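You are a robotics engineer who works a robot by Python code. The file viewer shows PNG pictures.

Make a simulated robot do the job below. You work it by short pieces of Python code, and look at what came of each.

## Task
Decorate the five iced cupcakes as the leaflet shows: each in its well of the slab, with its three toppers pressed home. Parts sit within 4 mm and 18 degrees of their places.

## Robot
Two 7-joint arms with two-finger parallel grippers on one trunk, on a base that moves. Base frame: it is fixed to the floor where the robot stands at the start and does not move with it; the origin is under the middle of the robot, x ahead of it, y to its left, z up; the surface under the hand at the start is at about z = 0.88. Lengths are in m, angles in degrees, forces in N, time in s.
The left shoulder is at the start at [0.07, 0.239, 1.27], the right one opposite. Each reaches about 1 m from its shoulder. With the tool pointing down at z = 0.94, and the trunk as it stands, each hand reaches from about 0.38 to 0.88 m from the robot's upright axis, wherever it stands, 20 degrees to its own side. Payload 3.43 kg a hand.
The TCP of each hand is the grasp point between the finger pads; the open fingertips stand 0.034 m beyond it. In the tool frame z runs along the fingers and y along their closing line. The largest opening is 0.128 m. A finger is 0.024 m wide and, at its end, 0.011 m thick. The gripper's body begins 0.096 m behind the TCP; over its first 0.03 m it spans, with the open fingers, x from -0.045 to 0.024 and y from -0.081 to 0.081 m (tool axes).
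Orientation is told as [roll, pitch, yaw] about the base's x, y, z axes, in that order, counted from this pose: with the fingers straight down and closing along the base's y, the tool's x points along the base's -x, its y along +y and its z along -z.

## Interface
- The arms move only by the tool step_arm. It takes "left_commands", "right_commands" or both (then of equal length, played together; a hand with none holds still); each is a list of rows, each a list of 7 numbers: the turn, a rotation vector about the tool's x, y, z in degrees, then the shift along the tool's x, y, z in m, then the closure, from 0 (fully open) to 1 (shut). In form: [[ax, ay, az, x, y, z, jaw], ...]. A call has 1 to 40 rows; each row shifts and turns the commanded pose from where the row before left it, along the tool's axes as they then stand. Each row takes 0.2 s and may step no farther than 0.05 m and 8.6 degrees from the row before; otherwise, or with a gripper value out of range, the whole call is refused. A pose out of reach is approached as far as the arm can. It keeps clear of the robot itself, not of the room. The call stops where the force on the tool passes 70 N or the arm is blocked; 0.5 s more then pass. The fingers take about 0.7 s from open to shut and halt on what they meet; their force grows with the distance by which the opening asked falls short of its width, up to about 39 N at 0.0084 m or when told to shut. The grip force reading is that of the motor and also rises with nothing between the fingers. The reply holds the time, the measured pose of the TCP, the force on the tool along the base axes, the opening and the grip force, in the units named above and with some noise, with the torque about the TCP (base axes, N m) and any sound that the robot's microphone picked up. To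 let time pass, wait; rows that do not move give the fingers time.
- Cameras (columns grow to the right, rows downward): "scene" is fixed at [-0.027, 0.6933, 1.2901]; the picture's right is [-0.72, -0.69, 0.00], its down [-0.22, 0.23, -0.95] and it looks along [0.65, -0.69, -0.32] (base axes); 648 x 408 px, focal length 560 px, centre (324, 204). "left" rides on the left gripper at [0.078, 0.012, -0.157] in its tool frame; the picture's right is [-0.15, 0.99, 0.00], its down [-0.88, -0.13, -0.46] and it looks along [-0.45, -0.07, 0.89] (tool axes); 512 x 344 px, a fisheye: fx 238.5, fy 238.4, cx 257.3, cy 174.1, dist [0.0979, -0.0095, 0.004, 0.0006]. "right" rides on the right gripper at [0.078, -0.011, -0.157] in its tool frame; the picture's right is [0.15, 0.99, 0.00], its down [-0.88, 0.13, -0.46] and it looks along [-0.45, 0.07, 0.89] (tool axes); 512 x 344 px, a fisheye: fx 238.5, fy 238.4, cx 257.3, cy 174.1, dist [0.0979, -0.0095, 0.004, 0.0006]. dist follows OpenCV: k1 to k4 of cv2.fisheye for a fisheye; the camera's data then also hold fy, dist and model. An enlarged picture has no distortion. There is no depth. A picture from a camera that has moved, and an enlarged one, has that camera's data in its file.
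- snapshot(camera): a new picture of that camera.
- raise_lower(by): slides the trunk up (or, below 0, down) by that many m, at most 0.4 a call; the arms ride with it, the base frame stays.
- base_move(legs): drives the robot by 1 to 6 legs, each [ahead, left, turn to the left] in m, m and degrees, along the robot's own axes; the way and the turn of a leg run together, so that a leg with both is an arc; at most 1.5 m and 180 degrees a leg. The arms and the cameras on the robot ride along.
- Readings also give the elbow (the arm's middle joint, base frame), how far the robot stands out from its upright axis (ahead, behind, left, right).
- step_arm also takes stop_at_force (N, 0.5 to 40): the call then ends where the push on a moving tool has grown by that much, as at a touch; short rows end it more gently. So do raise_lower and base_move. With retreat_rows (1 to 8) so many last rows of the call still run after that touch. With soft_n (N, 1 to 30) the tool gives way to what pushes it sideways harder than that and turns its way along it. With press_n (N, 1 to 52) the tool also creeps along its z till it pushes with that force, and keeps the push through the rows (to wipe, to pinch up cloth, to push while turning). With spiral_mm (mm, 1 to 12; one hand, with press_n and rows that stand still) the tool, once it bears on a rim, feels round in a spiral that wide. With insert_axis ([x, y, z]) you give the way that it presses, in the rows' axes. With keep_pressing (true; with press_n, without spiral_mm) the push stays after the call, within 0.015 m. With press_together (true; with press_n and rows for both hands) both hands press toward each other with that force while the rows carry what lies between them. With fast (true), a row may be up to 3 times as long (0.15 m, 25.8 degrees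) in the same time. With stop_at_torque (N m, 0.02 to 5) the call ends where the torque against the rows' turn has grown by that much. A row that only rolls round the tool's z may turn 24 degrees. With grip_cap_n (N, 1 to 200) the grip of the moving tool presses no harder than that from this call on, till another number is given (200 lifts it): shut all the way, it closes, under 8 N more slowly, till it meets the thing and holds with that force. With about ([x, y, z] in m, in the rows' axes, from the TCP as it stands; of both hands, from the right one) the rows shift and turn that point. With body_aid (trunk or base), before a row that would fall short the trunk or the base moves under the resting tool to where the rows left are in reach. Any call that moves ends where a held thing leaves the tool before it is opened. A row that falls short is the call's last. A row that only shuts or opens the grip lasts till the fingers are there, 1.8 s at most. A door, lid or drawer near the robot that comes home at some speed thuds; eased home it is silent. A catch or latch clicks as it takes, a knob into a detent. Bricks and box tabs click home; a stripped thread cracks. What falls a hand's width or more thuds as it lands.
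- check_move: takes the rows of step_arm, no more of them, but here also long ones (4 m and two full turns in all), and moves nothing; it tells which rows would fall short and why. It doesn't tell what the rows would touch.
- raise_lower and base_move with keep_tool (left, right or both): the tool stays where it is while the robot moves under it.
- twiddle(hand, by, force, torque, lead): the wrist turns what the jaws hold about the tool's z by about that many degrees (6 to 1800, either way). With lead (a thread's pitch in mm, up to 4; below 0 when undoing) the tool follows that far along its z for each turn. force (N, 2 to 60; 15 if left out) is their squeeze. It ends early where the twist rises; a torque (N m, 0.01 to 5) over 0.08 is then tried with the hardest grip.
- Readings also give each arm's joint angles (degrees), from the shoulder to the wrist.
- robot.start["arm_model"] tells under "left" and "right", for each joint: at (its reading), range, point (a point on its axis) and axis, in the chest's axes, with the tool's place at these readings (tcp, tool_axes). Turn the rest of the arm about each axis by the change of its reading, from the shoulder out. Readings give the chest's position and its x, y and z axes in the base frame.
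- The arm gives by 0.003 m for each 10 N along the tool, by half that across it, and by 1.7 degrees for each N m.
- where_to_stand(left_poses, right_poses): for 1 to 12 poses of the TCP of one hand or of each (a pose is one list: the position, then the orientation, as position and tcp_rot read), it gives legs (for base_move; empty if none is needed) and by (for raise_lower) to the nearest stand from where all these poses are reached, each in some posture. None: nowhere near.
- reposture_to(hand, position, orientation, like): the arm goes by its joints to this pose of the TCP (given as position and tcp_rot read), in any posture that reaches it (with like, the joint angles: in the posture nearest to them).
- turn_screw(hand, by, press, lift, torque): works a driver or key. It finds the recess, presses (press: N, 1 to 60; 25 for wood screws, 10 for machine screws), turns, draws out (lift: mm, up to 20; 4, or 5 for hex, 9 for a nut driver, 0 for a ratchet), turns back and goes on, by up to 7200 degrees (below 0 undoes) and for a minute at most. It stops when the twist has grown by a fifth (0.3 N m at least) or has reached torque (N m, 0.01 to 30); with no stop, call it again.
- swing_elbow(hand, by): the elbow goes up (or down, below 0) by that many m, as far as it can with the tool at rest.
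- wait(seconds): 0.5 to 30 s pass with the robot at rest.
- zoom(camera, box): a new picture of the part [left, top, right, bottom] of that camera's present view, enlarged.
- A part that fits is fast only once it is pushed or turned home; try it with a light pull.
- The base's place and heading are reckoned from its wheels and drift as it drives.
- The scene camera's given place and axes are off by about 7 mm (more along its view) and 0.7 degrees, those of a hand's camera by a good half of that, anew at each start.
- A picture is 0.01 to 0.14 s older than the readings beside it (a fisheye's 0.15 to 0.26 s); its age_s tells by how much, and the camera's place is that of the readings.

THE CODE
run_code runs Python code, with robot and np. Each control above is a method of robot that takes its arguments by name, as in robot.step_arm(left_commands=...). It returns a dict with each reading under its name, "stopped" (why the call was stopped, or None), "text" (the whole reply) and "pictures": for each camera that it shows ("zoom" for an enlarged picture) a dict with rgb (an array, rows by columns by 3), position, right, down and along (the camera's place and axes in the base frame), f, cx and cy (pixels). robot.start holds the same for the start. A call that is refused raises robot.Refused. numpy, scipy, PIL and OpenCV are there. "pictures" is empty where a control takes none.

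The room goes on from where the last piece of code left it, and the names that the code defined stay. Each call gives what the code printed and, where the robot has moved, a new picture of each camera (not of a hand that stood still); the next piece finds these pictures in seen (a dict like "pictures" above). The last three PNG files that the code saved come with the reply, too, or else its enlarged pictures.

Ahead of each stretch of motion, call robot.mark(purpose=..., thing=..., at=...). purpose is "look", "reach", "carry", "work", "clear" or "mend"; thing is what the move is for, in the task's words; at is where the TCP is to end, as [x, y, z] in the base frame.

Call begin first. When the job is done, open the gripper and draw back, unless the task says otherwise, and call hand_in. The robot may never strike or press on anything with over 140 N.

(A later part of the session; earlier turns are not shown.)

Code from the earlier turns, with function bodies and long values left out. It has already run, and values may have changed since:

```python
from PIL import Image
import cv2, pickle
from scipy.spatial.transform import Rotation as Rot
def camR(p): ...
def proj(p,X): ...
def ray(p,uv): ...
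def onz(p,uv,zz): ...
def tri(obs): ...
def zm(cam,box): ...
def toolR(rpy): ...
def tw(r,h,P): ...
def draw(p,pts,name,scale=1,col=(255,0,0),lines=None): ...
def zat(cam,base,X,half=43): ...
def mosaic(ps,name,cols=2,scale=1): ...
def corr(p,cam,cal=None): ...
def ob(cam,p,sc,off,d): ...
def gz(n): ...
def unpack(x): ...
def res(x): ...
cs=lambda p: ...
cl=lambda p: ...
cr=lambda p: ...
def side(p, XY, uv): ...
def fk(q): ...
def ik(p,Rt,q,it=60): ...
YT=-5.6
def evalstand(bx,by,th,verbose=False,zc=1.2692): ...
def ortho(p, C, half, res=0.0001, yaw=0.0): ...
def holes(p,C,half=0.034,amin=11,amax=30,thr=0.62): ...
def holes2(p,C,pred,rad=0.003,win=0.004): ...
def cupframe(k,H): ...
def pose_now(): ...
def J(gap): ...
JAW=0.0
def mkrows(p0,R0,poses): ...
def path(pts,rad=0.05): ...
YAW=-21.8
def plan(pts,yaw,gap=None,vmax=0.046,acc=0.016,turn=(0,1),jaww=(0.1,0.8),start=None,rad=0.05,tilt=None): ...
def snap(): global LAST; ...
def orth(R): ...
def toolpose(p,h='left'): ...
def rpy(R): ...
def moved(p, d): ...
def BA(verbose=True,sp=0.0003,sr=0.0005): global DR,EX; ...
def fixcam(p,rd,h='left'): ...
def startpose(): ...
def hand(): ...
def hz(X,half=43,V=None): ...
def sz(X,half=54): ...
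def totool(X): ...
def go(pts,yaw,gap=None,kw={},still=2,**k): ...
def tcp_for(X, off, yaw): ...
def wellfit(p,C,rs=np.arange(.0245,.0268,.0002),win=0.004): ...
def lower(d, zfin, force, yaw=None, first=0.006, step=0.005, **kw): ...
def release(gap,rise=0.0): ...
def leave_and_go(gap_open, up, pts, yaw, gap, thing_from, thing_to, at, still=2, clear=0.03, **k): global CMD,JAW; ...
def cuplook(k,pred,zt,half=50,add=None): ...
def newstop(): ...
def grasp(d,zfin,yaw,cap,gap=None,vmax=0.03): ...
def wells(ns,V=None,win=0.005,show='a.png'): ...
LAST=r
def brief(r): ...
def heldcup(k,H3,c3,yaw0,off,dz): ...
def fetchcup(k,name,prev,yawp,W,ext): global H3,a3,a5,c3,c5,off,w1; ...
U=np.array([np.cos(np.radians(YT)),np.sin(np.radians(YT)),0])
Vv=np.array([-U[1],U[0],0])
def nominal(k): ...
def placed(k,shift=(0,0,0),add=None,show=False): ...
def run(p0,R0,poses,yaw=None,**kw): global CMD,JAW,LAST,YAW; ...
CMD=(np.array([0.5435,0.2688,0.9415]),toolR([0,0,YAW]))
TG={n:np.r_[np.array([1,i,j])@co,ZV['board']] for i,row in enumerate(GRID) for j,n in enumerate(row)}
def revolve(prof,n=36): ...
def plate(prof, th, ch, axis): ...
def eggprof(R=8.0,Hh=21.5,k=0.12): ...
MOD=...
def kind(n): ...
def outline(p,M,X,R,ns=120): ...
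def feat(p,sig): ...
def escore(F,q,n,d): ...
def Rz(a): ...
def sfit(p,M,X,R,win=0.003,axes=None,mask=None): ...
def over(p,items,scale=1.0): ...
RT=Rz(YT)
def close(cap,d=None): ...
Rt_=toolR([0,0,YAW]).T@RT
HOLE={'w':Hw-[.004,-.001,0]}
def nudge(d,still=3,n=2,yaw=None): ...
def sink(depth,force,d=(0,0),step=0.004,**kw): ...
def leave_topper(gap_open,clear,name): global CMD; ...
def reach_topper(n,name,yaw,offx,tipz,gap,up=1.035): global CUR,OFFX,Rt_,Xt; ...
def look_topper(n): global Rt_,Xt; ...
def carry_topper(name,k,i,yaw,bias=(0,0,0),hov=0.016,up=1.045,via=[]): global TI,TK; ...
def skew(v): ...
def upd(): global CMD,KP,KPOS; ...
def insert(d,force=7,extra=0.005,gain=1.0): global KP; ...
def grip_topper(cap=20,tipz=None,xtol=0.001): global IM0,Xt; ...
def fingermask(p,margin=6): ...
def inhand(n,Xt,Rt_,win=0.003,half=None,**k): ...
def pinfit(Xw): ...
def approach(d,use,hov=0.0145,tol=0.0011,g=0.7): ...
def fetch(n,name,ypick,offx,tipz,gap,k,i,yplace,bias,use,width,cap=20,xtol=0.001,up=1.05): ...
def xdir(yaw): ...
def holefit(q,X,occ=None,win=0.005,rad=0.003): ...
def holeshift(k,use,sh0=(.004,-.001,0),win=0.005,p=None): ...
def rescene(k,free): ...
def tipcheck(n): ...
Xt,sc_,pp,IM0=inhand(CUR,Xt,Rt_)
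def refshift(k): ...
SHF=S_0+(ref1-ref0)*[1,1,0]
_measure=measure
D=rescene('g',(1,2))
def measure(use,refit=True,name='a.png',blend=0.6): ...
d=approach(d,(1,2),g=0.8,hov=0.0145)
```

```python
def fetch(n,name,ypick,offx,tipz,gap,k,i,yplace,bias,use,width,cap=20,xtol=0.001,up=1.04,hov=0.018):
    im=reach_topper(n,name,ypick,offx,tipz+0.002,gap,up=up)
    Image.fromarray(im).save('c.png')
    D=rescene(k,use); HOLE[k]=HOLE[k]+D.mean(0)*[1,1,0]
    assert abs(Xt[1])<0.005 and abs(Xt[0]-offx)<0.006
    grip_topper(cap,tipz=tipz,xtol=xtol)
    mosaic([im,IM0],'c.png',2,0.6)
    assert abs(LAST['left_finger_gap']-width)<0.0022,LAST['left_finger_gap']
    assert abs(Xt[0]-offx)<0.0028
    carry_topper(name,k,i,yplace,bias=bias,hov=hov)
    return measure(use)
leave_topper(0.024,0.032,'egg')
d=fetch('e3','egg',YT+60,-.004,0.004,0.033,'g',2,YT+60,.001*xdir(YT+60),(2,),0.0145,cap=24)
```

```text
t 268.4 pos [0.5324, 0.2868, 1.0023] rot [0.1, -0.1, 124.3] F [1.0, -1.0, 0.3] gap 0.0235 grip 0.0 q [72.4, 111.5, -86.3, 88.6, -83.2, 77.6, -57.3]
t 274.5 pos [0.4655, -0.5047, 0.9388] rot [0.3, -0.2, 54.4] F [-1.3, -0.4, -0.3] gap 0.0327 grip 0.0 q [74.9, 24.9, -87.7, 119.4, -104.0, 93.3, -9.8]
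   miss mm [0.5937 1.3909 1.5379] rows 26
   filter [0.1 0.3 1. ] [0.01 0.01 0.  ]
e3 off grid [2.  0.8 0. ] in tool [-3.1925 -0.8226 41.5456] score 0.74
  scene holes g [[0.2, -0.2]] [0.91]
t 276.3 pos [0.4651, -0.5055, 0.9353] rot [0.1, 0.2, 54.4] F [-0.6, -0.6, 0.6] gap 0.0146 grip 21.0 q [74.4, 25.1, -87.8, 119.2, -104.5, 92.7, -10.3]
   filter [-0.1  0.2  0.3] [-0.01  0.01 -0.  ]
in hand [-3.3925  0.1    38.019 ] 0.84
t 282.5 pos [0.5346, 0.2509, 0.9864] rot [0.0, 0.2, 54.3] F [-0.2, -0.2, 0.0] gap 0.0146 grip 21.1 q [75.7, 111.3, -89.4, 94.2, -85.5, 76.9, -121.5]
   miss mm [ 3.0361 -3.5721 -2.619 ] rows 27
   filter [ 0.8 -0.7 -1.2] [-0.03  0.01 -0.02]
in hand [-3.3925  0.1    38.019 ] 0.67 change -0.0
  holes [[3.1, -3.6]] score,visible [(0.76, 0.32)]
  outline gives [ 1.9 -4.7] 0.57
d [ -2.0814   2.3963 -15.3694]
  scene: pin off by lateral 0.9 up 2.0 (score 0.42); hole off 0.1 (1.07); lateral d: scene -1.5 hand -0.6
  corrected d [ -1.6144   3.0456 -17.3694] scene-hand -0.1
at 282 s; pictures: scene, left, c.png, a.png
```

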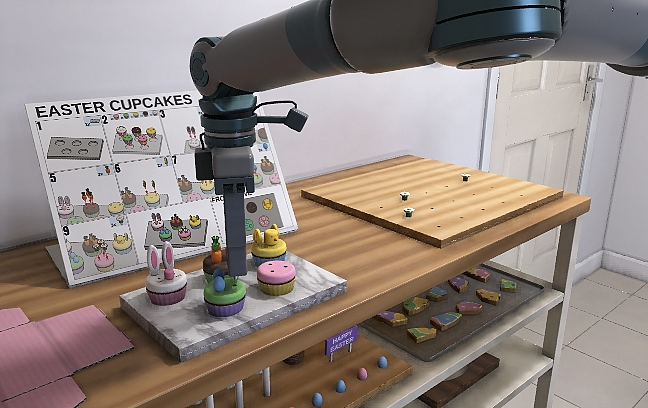

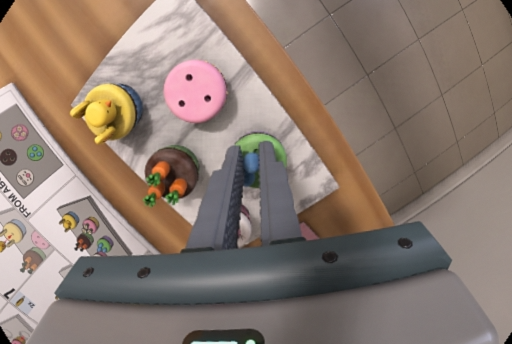

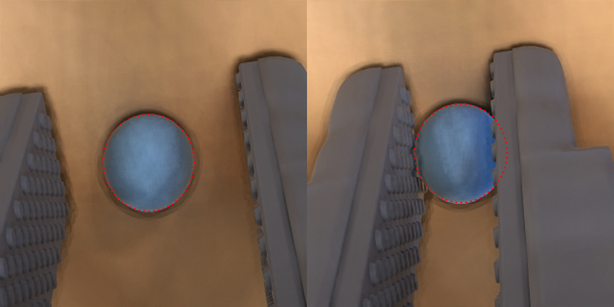

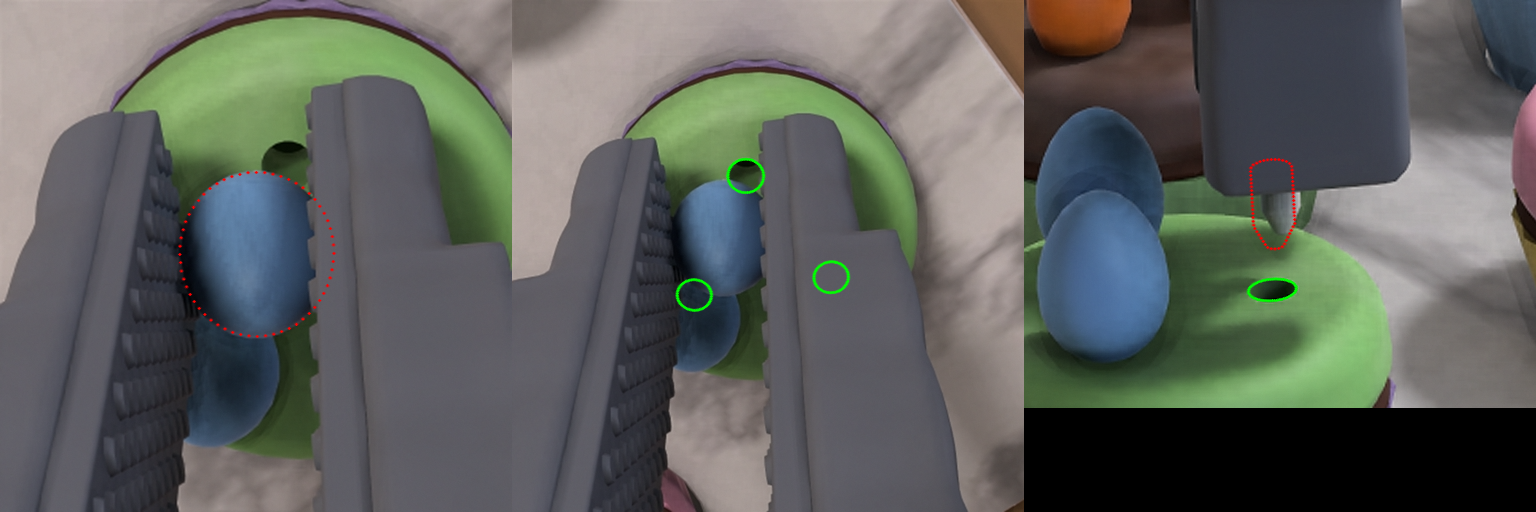

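```python
d=approach(d,(2,),g=0.8,hov=0.0145)
if np.hypot(d[0],d[1])<0.0014: r=insert(d,gain=0.7,extra=0.0055)
```

```text
t 283.6 pos [0.5311, 0.256, 0.984] rot [0.0, 0.2, 54.3] F [-0.5, 0.5, -0.4] gap 0.0146 grip 21.7 q [75.6, 111.7, -89.8, 94.2, -85.4, 76.4, -121.9]
  holes [[2.1, 0.7]] score,visible [(0.89, 0.32)]
  outline gives [1.5 0.2] 0.56
d [  0.4186   1.5963 -12.9694]
  scene: pin off by lateral 0.5 up 1.9 (score 0.39); hole off 0.1 (0.99); lateral d: scene -2.0 hand -1.5
  corrected d [  0.7029   2.0044 -14.8694] scene-hand 0.3
at 284 s; pictures: scene, left, b.png
```

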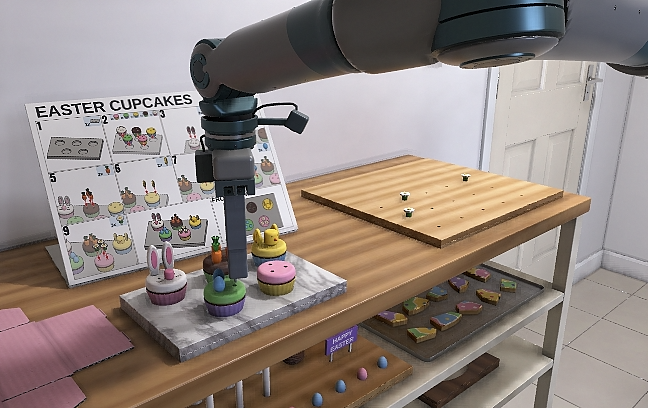

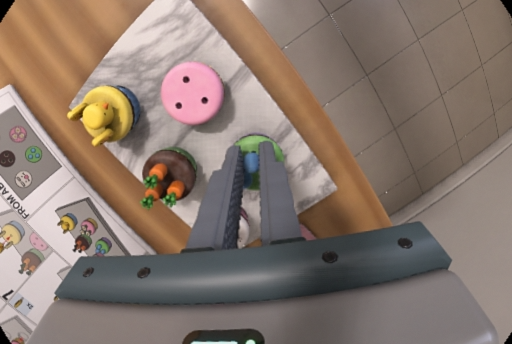

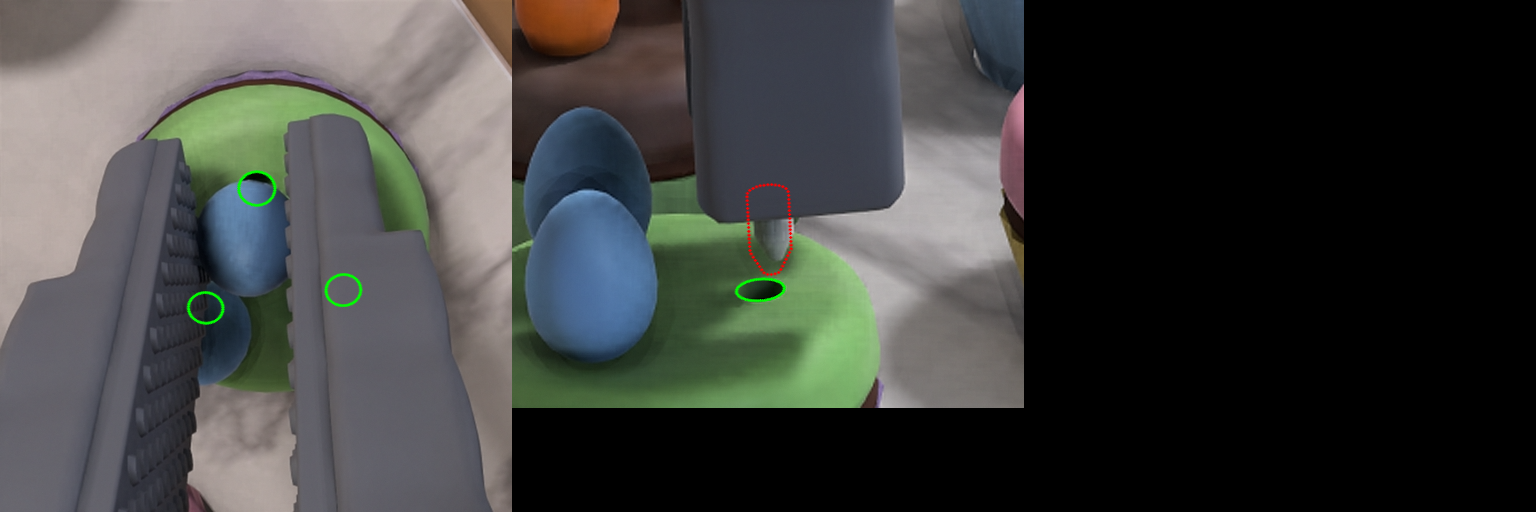

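```python
r=insert(d,gain=0.85,extra=0.0055)
```

```text
t 286.0 pos [0.5319, 0.2577, 0.9691] rot [0.0, -0.1, 54.4] F [-0.1, 0.1, 3.4] gap 0.0146 grip 21.4 q [75.0, 111.2, -91.9, 93.6, -85.4, 73.6, -122.2]
   >> heard: snap
   >> stopped in row 7 (left hand): the force on the tool changed by as much as was asked; the commanded pose now lies on the row's line, as far along as the tool got
sank 14.9 expected 14.9
at 286 s; pictures: scene, left, a.png
```

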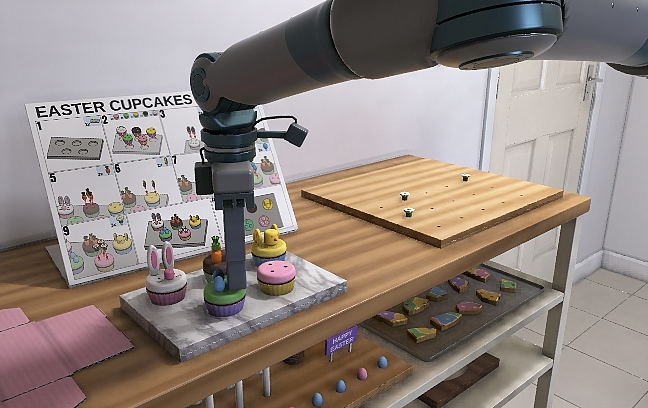

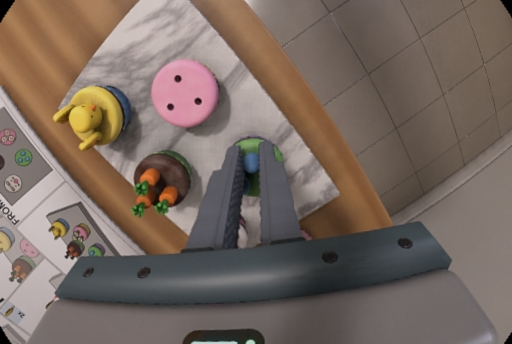

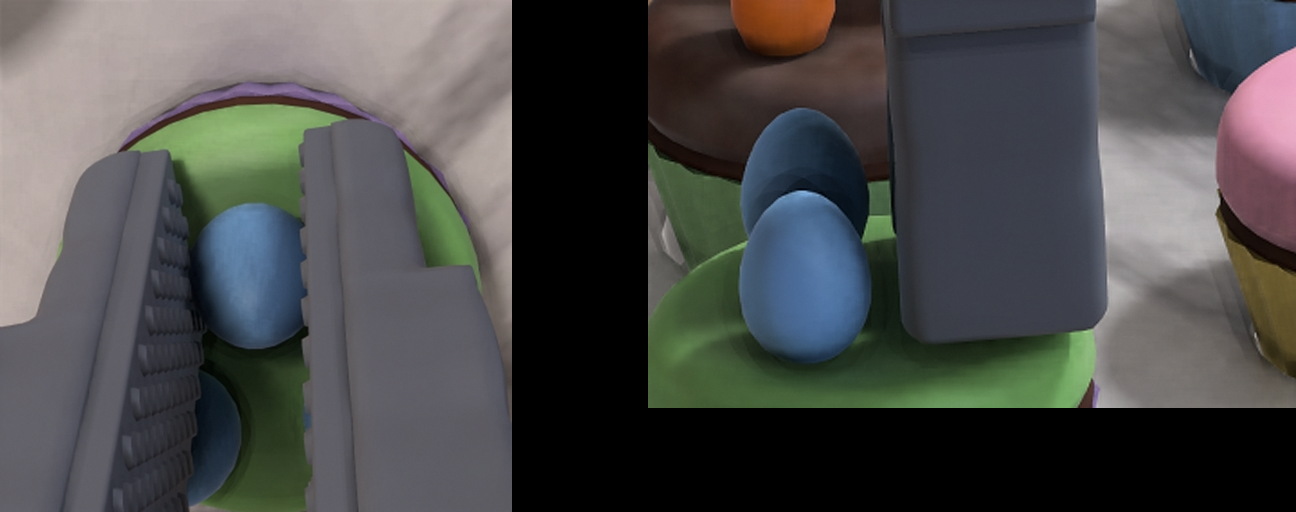

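```python
MOD['dh']=revolve([(10.7,12),(10.7,15.3),(6,0)])
MOD['d']=revolve([(3.7,15.3),(3.0,16.3),(1.5,17.0)])
def holeshift(k,use,sh0=(.004,-.001,0),win=0.005,p=None):
    pred=HOLE[k]+np.array(sh0); p=p or hz(pred.mean(0),45); q=cl(p)
    occ=fingermask(q,3); p_,R_=pose_now(); o,_=outline(q,MOD['dh'],p_+R_@Xt,R_@Rt_)
    m=np.zeros_like(occ); cv2.fillConvexPoly(m,np.int32(np.round(o)),1); occ=np.maximum(occ,cv2.dilate(m,np.ones((3,3),np.uint8)))
    hs=[holefit(q,pred[i],occ,win) for i in use]; D=np.array([h[0]-HOLE[k][i] for h,i in zip(hs,use)])
    print('  holes',np.round(D[:,:2]*1000,1).tolist(),'score,visible',[(round(h[1],2),round(h[2],2)) for h in hs])
    w=np.array([max(h[1],0.01)**2*h[2]**2+1e-9 for h in hs]); S=(D*w[:,None]).sum(0)/w.sum()*[1,1,0]
    return S,p
def petals(X,p=None):
    # direction of a petal against the slab's axis, mod 45 degrees
    p=p or hz(X+[0,0,.015],22); q=cl(p); th=np.radians(np.arange(0,360,2.)); E=np.cos(th)[:,None]*U+np.sin(th)[:,None]*Vv
    F=feat(q,1.0); fm=fingermask(q,3); best=[]
    for a0 in np.arange(-22,23):
        ph=(np.degrees(th)-a0+22.5)%45-22.5; ph=np.radians(ph); rr=(7.4*np.cos(ph)+np.sqrt(3.4**2-(7.4*np.sin(ph))**2))*1e-3
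        uv=proj(q,X+[0,0,.0145]+rr[:,None]*E); n=uv-uv.mean(0); n/=np.linalg.norm(n,axis=1)[:,None]; ii=np.clip(np.int32(uv),0,511)
        best.append(escore(F,uv,n,2.5)[fm[ii[:,1],ii[:,0]]==0].mean())
    return int(np.argmax(best))-22
leave_topper(0.023,0.032,'egg')
im=reach_topper('d1','daisy',YT+67.5,0.0,0.009,0.039,up=1.04)
Xw=tw(LAST,'left',Xt); print('petals',petals(Xw))
s2=sz(TG['d2']+[0,0,.01],16)
mosaic([im,over(cs(s2),[(MOD['d'],TG['d2']+[-.0003,-.0001,0],RT),(MOD['dh'],TG['d2']+[-.0003,-.0001,0],RT)])[:,80:592],sz(HOLE['g'].mean(0)+[0,0,.005],32)['rgb'][:,70:582]],'a.png',3)
```

```text
t 287.6 pos [0.5327, 0.2575, 1.0038] rot [0.0, -0.1, 54.4] F [0.1, -0.5, 0.0] gap 0.0235 grip 0.0 q [74.3, 112.0, -86.3, 93.8, -84.8, 78.6, -122.4]
t 292.2 pos [0.5724, -0.2117, 0.9397] rot [0.1, -0.2, 61.7] F [0.8, 0.0, 0.6] gap 0.039 grip 0.0 q [69.0, 68.4, -79.8, 125.3, -101.8, 86.8, -39.9]
   miss mm [ 0.928   0.1009 -0.5621] rows 19
   filter [ 0.2  0.  -0.4] [ 0.01  0.   -0.01]
d1 off grid [1.7 0.2 0. ] in tool [ 0.5754  0.2956 42.4367] score 0.79
petals 0
at 292 s; pictures: scene, left, a.png
```

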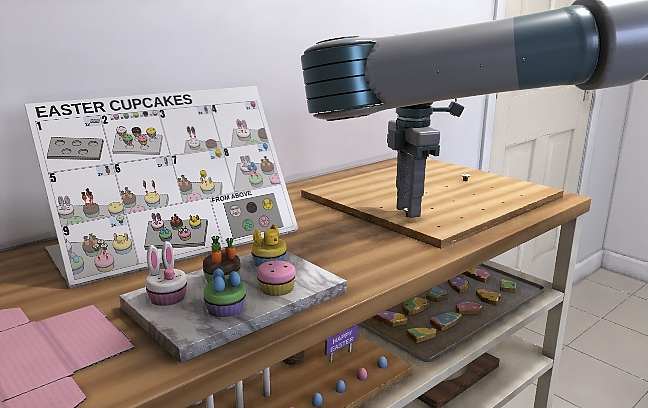

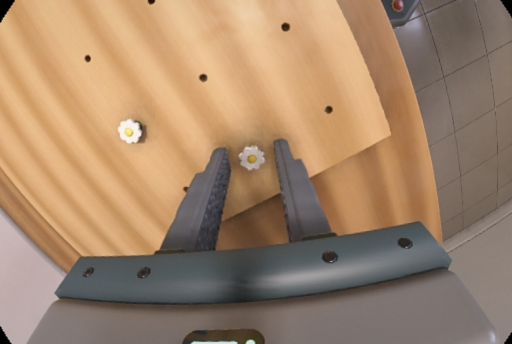

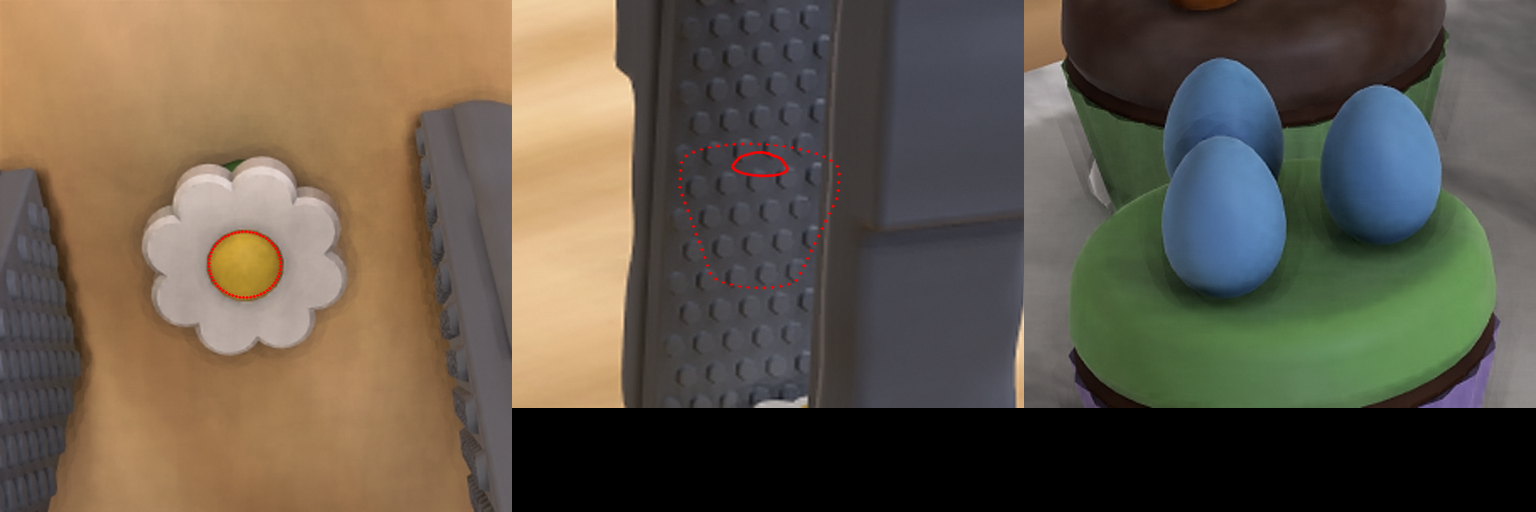

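```python
D=rescene('p',(0,1,2)); HOLE['p']=HOLE['p']+D.mean(0)*[1,1,0]
OFFX=Xt[0]
grip_topper(22)
Image.fromarray(IM0).save('c.png'); print('petals',petals(tw(LAST,'left',Xt)))
assert 0.017<LAST['left_finger_gap']<0.023
carry_topper('daisy','p',0,YT+67.5,hov=0.018)
d=measure((1,2))
```

```text
scene holes p [[0.0, 0.0], [0.0, -0.1], [0.1, -0.1]] [0.76, 0.77, 0.85]
t 293.5 pos [0.5725, -0.2113, 0.9386] rot [0.0, -0.1, 61.7] F [-0.6, 0.8, -0.6] gap 0.0198 grip 18.9 q [68.9, 68.5, -79.7, 125.4, -101.8, 86.8, -39.8]
   filter [ 0.2  0.1 -0.6] [ 0.   -0.   -0.01]
in hand [ 1.5754  0.1    41.8873] 0.91
petals -1
t 298.3 pos [0.5507, 0.1795, 0.9918] rot [0.1, 0.0, 61.7] F [0.1, -0.8, -0.6] gap 0.0198 grip 19.3 q [76.0, 108.6, -87.6, 103.5, -88.3, 78.4, -101.5]
   miss mm [ 1.3018 -1.3544 -1.0873] rows 19
   filter [ 0.3 -0.3 -0.4] [-0.    0.01 -0.01]
in hand [ 1.5754  0.1    41.8873] 0.91 change -0.0
  holes [[3.6, -1.0], [3.5, -1.1]] score,visible [(0.73, 0.56), (0.84, 1.0)]
d [ -0.2137   1.5358 -16.9129]
  scene: pin off by lateral -0.1 up 0.0 (score 0.79); hole off 0.0 (1.07); lateral d: scene -0.9 hand -1.0
  corrected d [ -0.2832   1.4571 -16.9129] scene-hand 0.2
at 298 s; pictures: scene, left, c.png, a.png
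```

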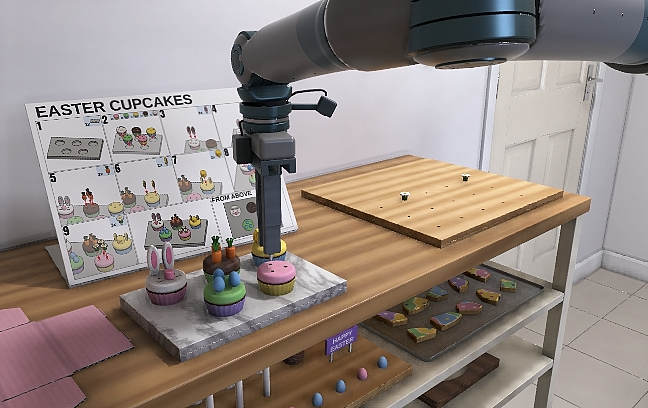

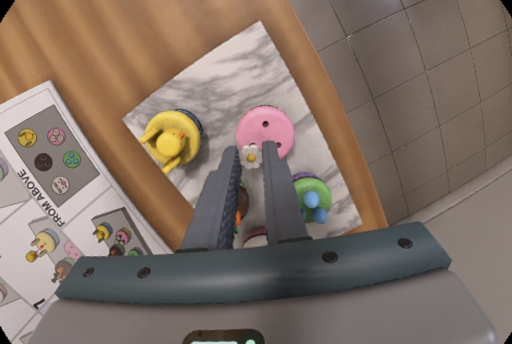

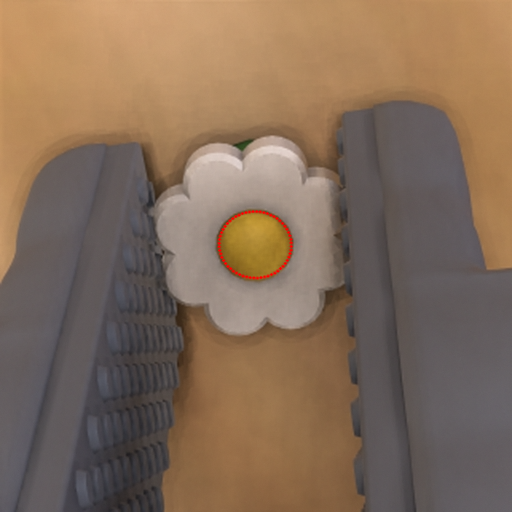

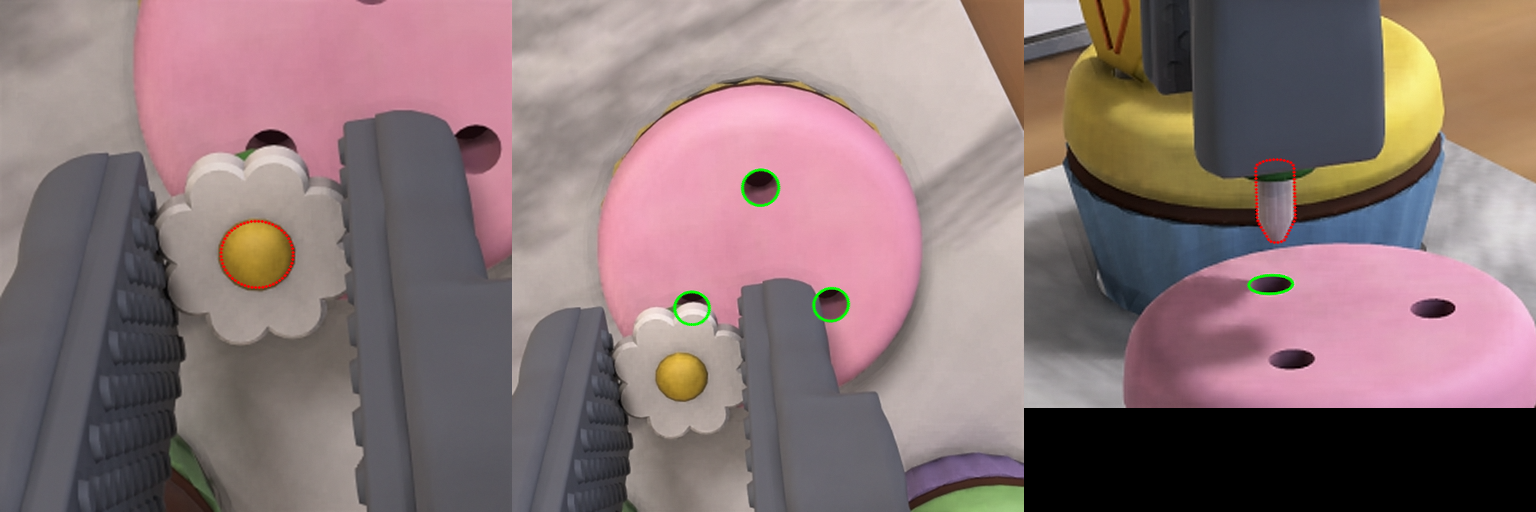

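```python
d=approach(d,(1,2),g=1.0,hov=0.014)
if np.hypot(d[0],d[1])<0.0016: r=insert(d,gain=0.75,extra=0.0055)
```

```text
t 299.3 pos [0.5487, 0.1806, 0.989] rot [0.1, 0.0, 61.7] F [0.3, -0.2, 0.6] gap 0.0198 grip 19.5 q [75.2, 108.7, -87.6, 103.4, -88.1, 77.6, -101.8]
  holes [[2.7, -1.1], [2.6, -1.2]] score,visible [(0.72, 0.42), (0.81, 1.0)]
d [  0.8794   0.3289 -14.1129]
  scene: pin off by lateral -0.1 up 0.2 (score 0.67); hole off 0.0 (1.07); lateral d: scene -0.7 hand -0.8
  corrected d [  0.8162   0.283  -14.3129] scene-hand 0.2
t 301.5 pos [0.5495, 0.1824, 0.9748] rot [0.0, 0.0, 61.7] F [0.6, -0.2, 1.5] gap 0.0198 grip 19.2 q [74.2, 108.3, -89.2, 103.0, -88.4, 75.1, -101.8]
   >> heard: snap
   >> stopped in row 7 (left hand): the force on the tool changed by as much as was asked; the commanded pose now lies on the row's line, as far along as the tool got
sank 14.2 expected 14.3
at 301 s; pictures: scene, left, b.png, a.png
```

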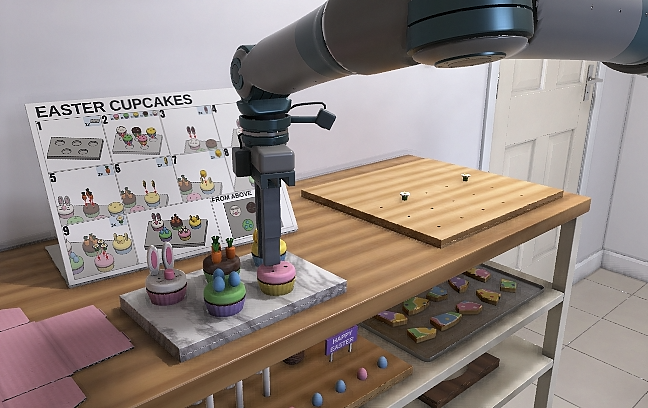

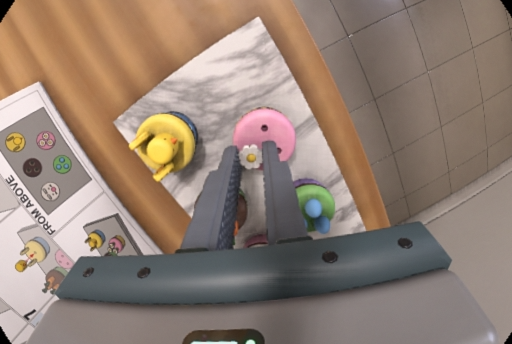

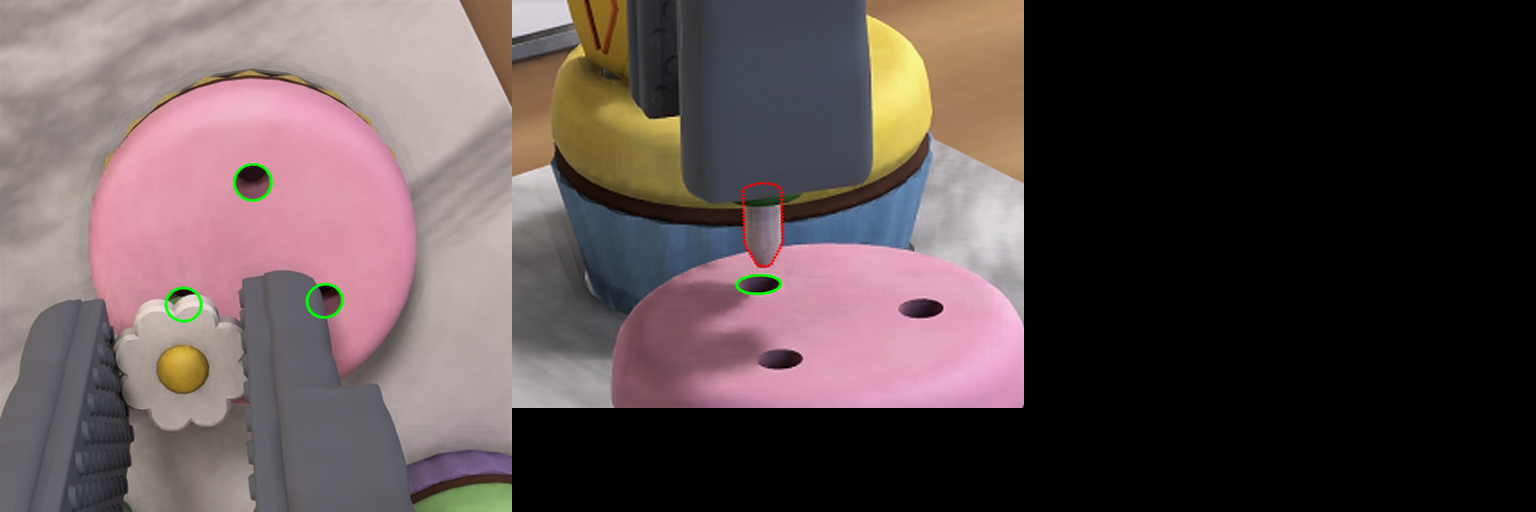

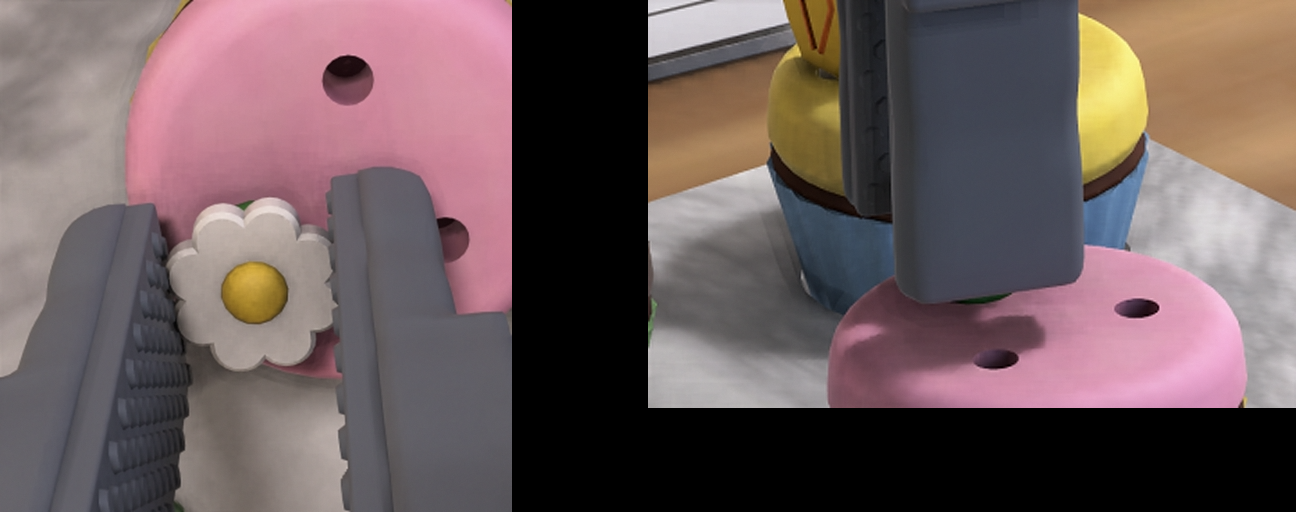

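```python
leave_topper(0.030,0.026,'daisy')
d=fetch('d2','daisy',YT+112.5,0.0025,0.008,0.039,'p',1,YT+157.5,-.001*xdir(YT+157.5),(1,2),0.0198,cap=22,xtol=0.0015)
```

```text
t 302.7 pos [0.5488, 0.1819, 1.0] rot [0.0, 0.0, 61.7] F [-0.4, -0.5, 0.5] gap 0.0297 grip 0.0 q [74.3, 109.1, -85.5, 103.5, -87.4, 78.8, -102.1]
t 307.3 pos [0.6353, -0.2926, 0.9426] rot [0.2, 0.1, 106.9] F [-0.7, 0.7, -0.1] gap 0.0385 grip 0.1 q [72.9, 55.1, -80.5, 111.7, -100.7, 89.2, 4.5]
   miss mm [-2.9169 -1.      1.3379] rows 19
   filter [-0.6 -0.2  0.9] [-0.01  0.01 -0.01]
d2 off grid [1.8 0.6 0. ] in tool [ 2.1703 -3.8055 45.3288] score 0.75
  scene holes p [[-0.3, 0.1], [-0.2, 0.1]] [0.7, 0.73]
t 309.1 pos [0.6392, -0.2904, 0.9382] rot [0.1, -0.1, 106.7] F [0.6, 0.0, 0.8] gap 0.0194 grip 18.7 q [72.6, 55.1, -80.5, 110.7, -100.9, 88.8, 3.6]
   filter [-0.4  0.1 -0.3] [ 0.    0.01 -0.01]
in hand [ 2.7703  0.1    41.469 ] 0.81
t 314.2 pos [0.5252, 0.1935, 0.9921] rot [0.0, 0.0, 151.7] F [0.4, 0.2, 0.2] gap 0.0194 grip 19.4 q [76.5, 112.2, -88.2, 105.1, -87.9, 78.2, -13.7]
   miss mm [-0.3041 -1.7889 -0.369 ] rows 21
   filter [-0.  -0.4 -0.1] [-0.   -0.   -0.01]
in hand [ 2.6703  0.1    41.469 ] 0.79 change -0.1
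  holes [[2.6, -1.4], [2.5, -1.4]] score,visible [(0.7, 0.56), (0.86, 1.0)]
d [  1.2961   1.1788 -17.631 ]
  scene: pin off by lateral 2.0 up 2.6 (score 0.51); hole off 0.1 (0.71); lateral d: scene -3.7 hand -1.7
  corrected d [  0.6433   1.5274 -19.631 ] scene-hand -2.2
at 314 s; pictures: scene, left, c.png, a.png
```

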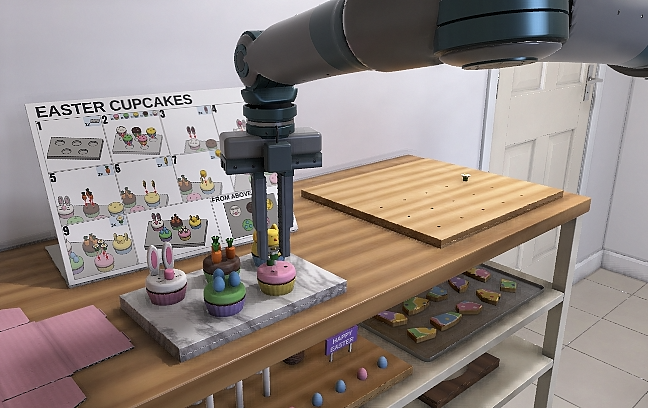

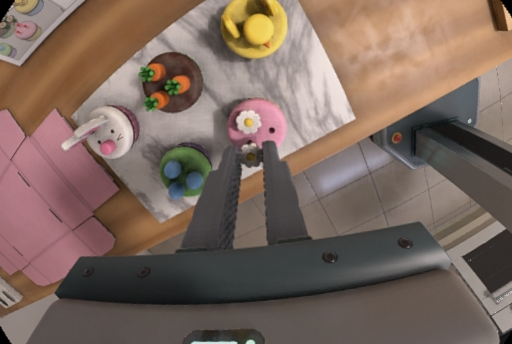

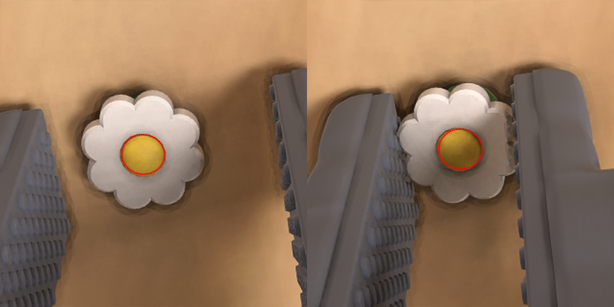

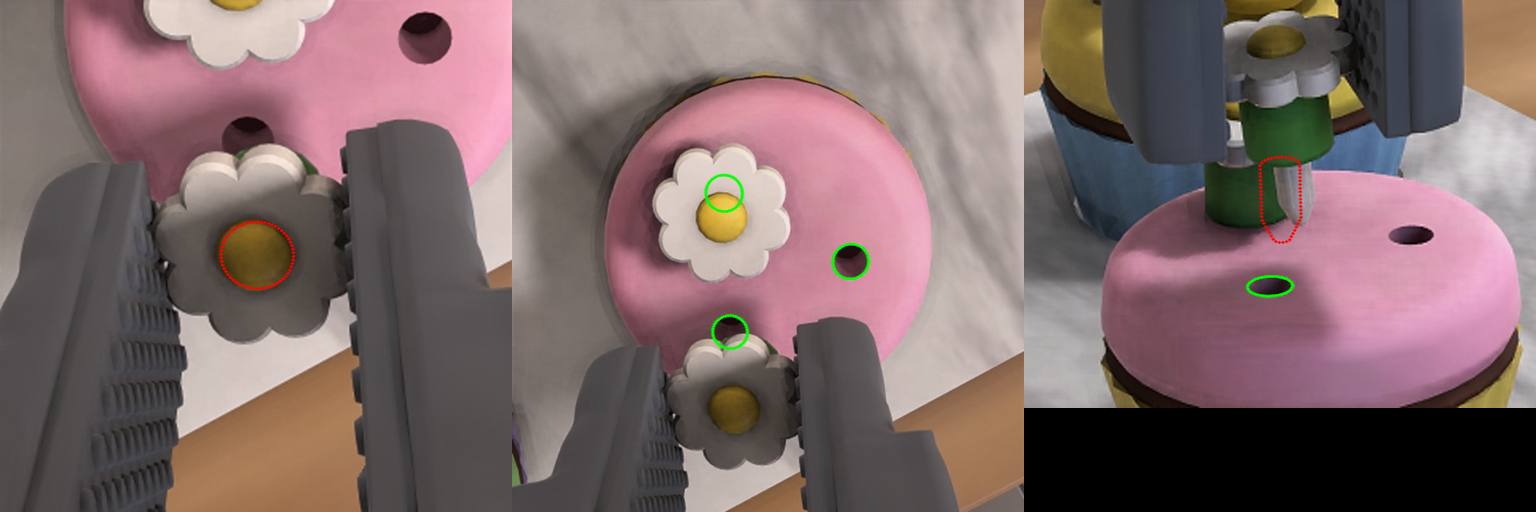

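```python
p_,R_=pose_now(); s_=sz(HOLE['p'][1]+[0,0,.022],26); q=cs(s_); F=feat(q,1.0)
top=p_+R_@(Xt-[0,0,.0153])-SHF; best=[]
for phi in np.arange(0,9,0.5):
    Rp=R_@Rot.from_euler('x',-phi,degrees=True).as_matrix()@Rt_
    for dz in np.arange(0,.003,.0003):
      for dl in np.arange(-.0006,.00061,.0002):
        B=top+[0,0,dz]+R_[:,1]*dl+Rp@[0,0,-.0153]; sc_=0
        for M,lo in ((MOD['pin'],.35),(MOD['stem'],.3)):
            o,n=outline(q,M,B,Rp,60); k=(o[:,1]>o[:,1].min()+lo*np.ptp(o[:,1])); sc_+=escore(F,o,n,1.5)[k].mean()
        best.append((sc_,phi,dz,dl))
sc_,phi,dz,dl=max(best); print(sc_,phi,dz,dl)
Rp=R_@Rot.from_euler('x',-phi,degrees=True).as_matrix()@Rt_; B=top+[0,0,dz]+R_[:,1]*dl+Rp@[0,0,-.0153]
Image.fromarray(over(q,[(MOD['pin'],B,Rp),(MOD['stem'],B,Rp),(MOD['d'],B,Rp)],1.3)).save('c.png')
assert 3<=phi<=7
Rx=Rot.from_euler('x',phi,degrees=True).as_matrix()
Xt=Xt-[0,0,.0153]+[0,dl,0]+Rx.T@[0,0,.0153]; Rt_=Rx.T@Rt_
dd=HOLE['p'][1]+SHF-xdir(YAW)*[1,1,0]*0.37*0.0015-(p_+R_@Xt); dd[2]=-0.003
p0,R0=CMD; B0=p0+R0@Xt; poses=[]
for f in (0.35,0.7,1,1,1,1):
    R1=R0@Rot.from_euler('x',phi*f,degrees=True).as_matrix(); poses.append((B0+dd*f*[.9,.9,1]-R1@Xt,R1,JAW))
print(dd*1000); run(p0,R0,poses)
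d=measure((1,2),refit=False)
```

```text
1.3066348 6.0 0.0024 -0.00019999999999999998
[ 1.4699  2.6723 -3.    ]
t 315.5 pos [0.5246, 0.1957, 0.9906] rot [-5.8, 0.2, 151.7] F [0.0, 0.1, -0.1] gap 0.0194 grip 18.8 q [75.3, 113.3, -88.4, 110.0, -94.6, 75.6, -8.4]
  holes [[2.9, 1.7], [2.9, 1.6]] score,visible [(0.68, 0.64), (0.84, 1.0)]
d [  0.8292  -0.3887 -16.2848]
  scene: pin off by lateral -0.3 up 0.3 (score 0.63); hole off -0.1 (0.67); lateral d: scene -0.0 hand -0.3
  corrected d [  0.6222  -0.4596 -16.5848] scene-hand 0.3
at 316 s; pictures: scene, left, c.png, a.png
```

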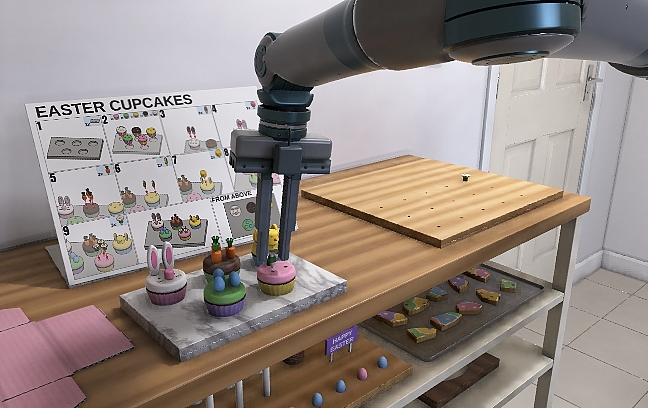

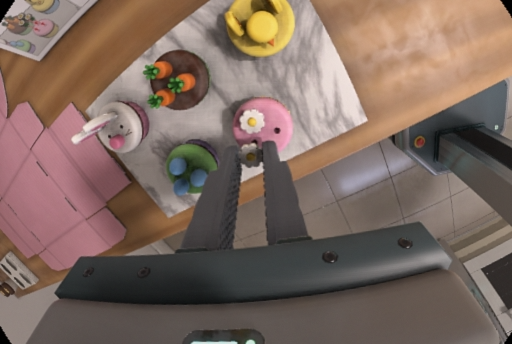

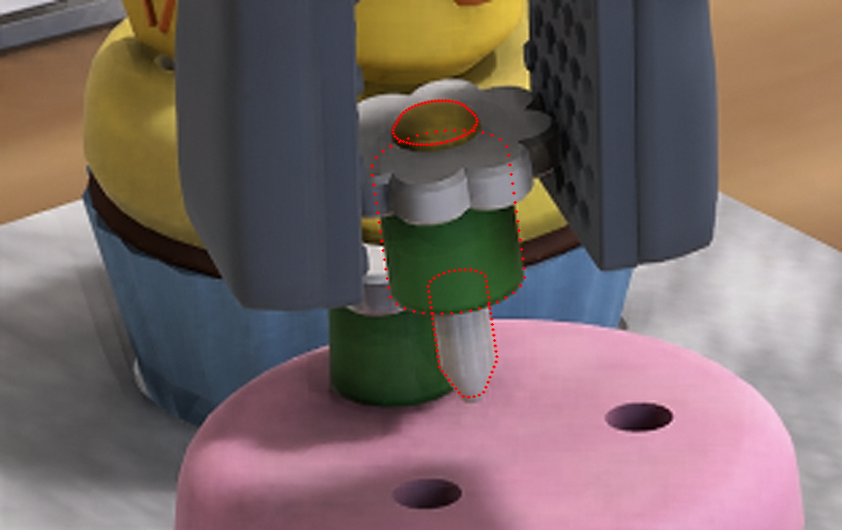

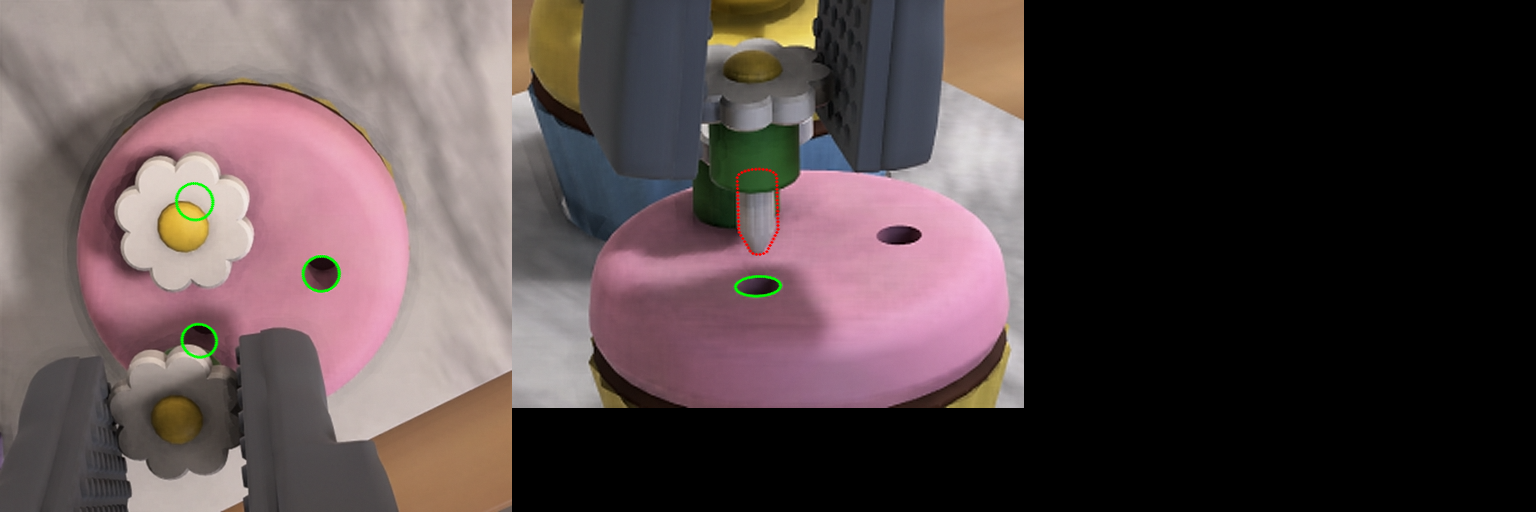

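```python
r=insert(d,gain=0.7,extra=0.0055)
```

```text
t 317.6 pos [0.5243, 0.1931, 0.9728] rot [-5.8, 0.2, 151.6] F [-0.2, -1.2, 0.8] gap 0.0194 grip 19.0 q [74.4, 112.7, -90.4, 109.7, -95.3, 72.9, -8.0]
   >> heard: snap
   >> stopped in row 7 (left hand): the force on the tool changed by as much as was asked; the commanded pose now lies on the row's line, as far along as the tool got
sank 17.8 expected 16.6
at 318 s; pictures: scene, left, a.png
```

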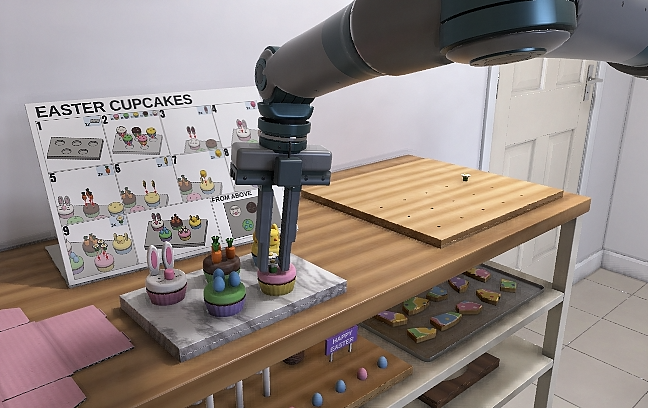

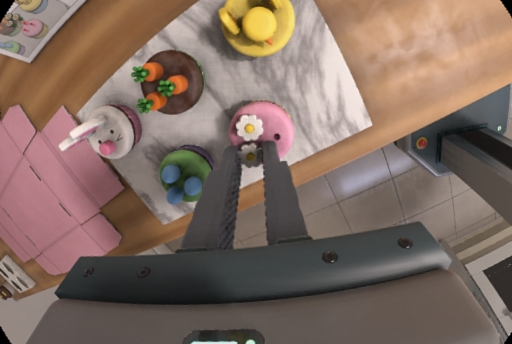

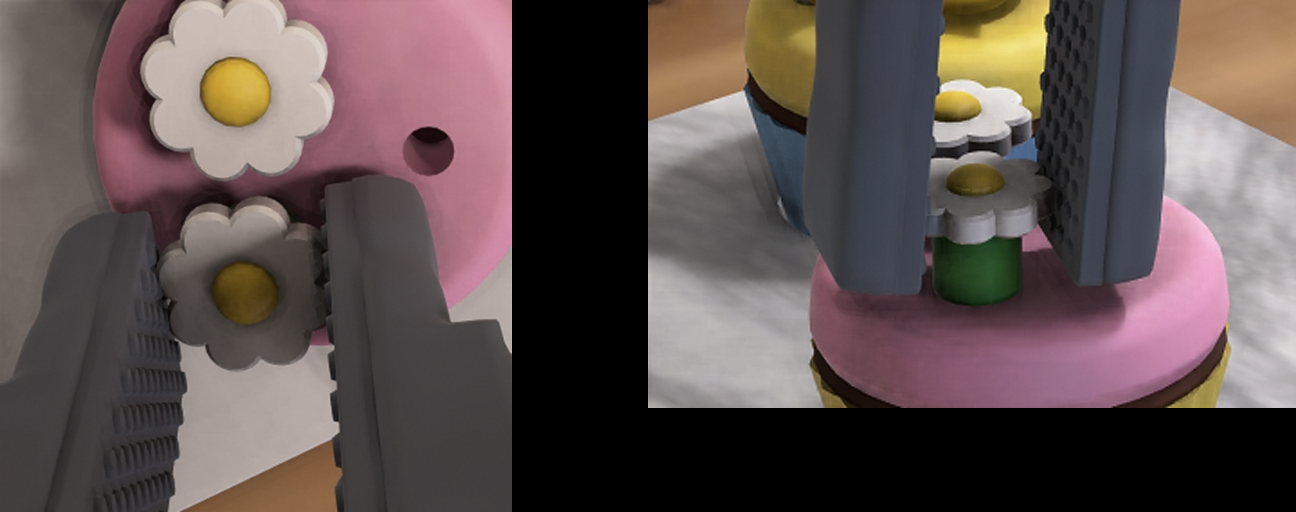

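```python
leave_topper(0.031,0.026,'daisy')
im=reach_topper('d3','daisy',YT+67.5,-.0055,0.011,0.039,up=1.04)
e=np.array([Xt[0]-OFFX,Xt[1],Xt[2]-0.034-0.0085])
if np.hypot(e[0],e[1])>0.001:
    p0,R0=CMD; p1=p0+toolR([0,0,YAW])@(e*[.75,.75,1]); run(p0,R0,[(p1,R0,J(0.031))]*4); im=look_topper('d3')
D=rescene('p',(2,)); HOLE['p']=HOLE['p']+D.mean(0)*[1,1,0]
mosaic([im,sz(HOLE['p'].mean(0)+[0,0,.005],32)],'a.png',2)
```

```text
t 319.0 pos [0.5226, 0.1938, 0.999] rot [-5.9, 0.2, 151.8] F [-0.8, -0.1, 0.1] gap 0.0308 grip 0.1 q [74.2, 113.7, -86.5, 110.2, -93.8, 76.3, -8.7]
t 324.5 pos [0.6119, -0.5219, 0.9438] rot [0.2, 0.0, 61.8] F [-0.3, 0.0, 0.0] gap 0.0384 grip 0.0 q [75.7, 25.6, -82.4, 95.7, -102.8, 92.5, -27.4]
   miss mm [-2.3938  0.8809  1.5379] rows 24
   filter [-0.6  0.2  1. ] [-0.    0.01 -0.02]
d3 off grid [0.3 0.3 0. ] in tool [-5.3823 -1.7975 46.5319] score 0.77
t 326.2 pos [0.614, -0.5214, 0.9394] rot [-0.2, 0.1, 61.7] F [-0.2, 0.5, -0.6] gap 0.0305 grip 0.0 q [75.4, 25.6, -82.5, 95.4, -103.3, 92.0, -27.6]
d3 off grid [ 0.8 -0.4  0. ] in tool [-3.6435 -0.6387 42.1341] score 0.81
  scene holes p [[-0.5, -0.4]] [0.85]
at 326 s; pictures: scene, left, a.png
```

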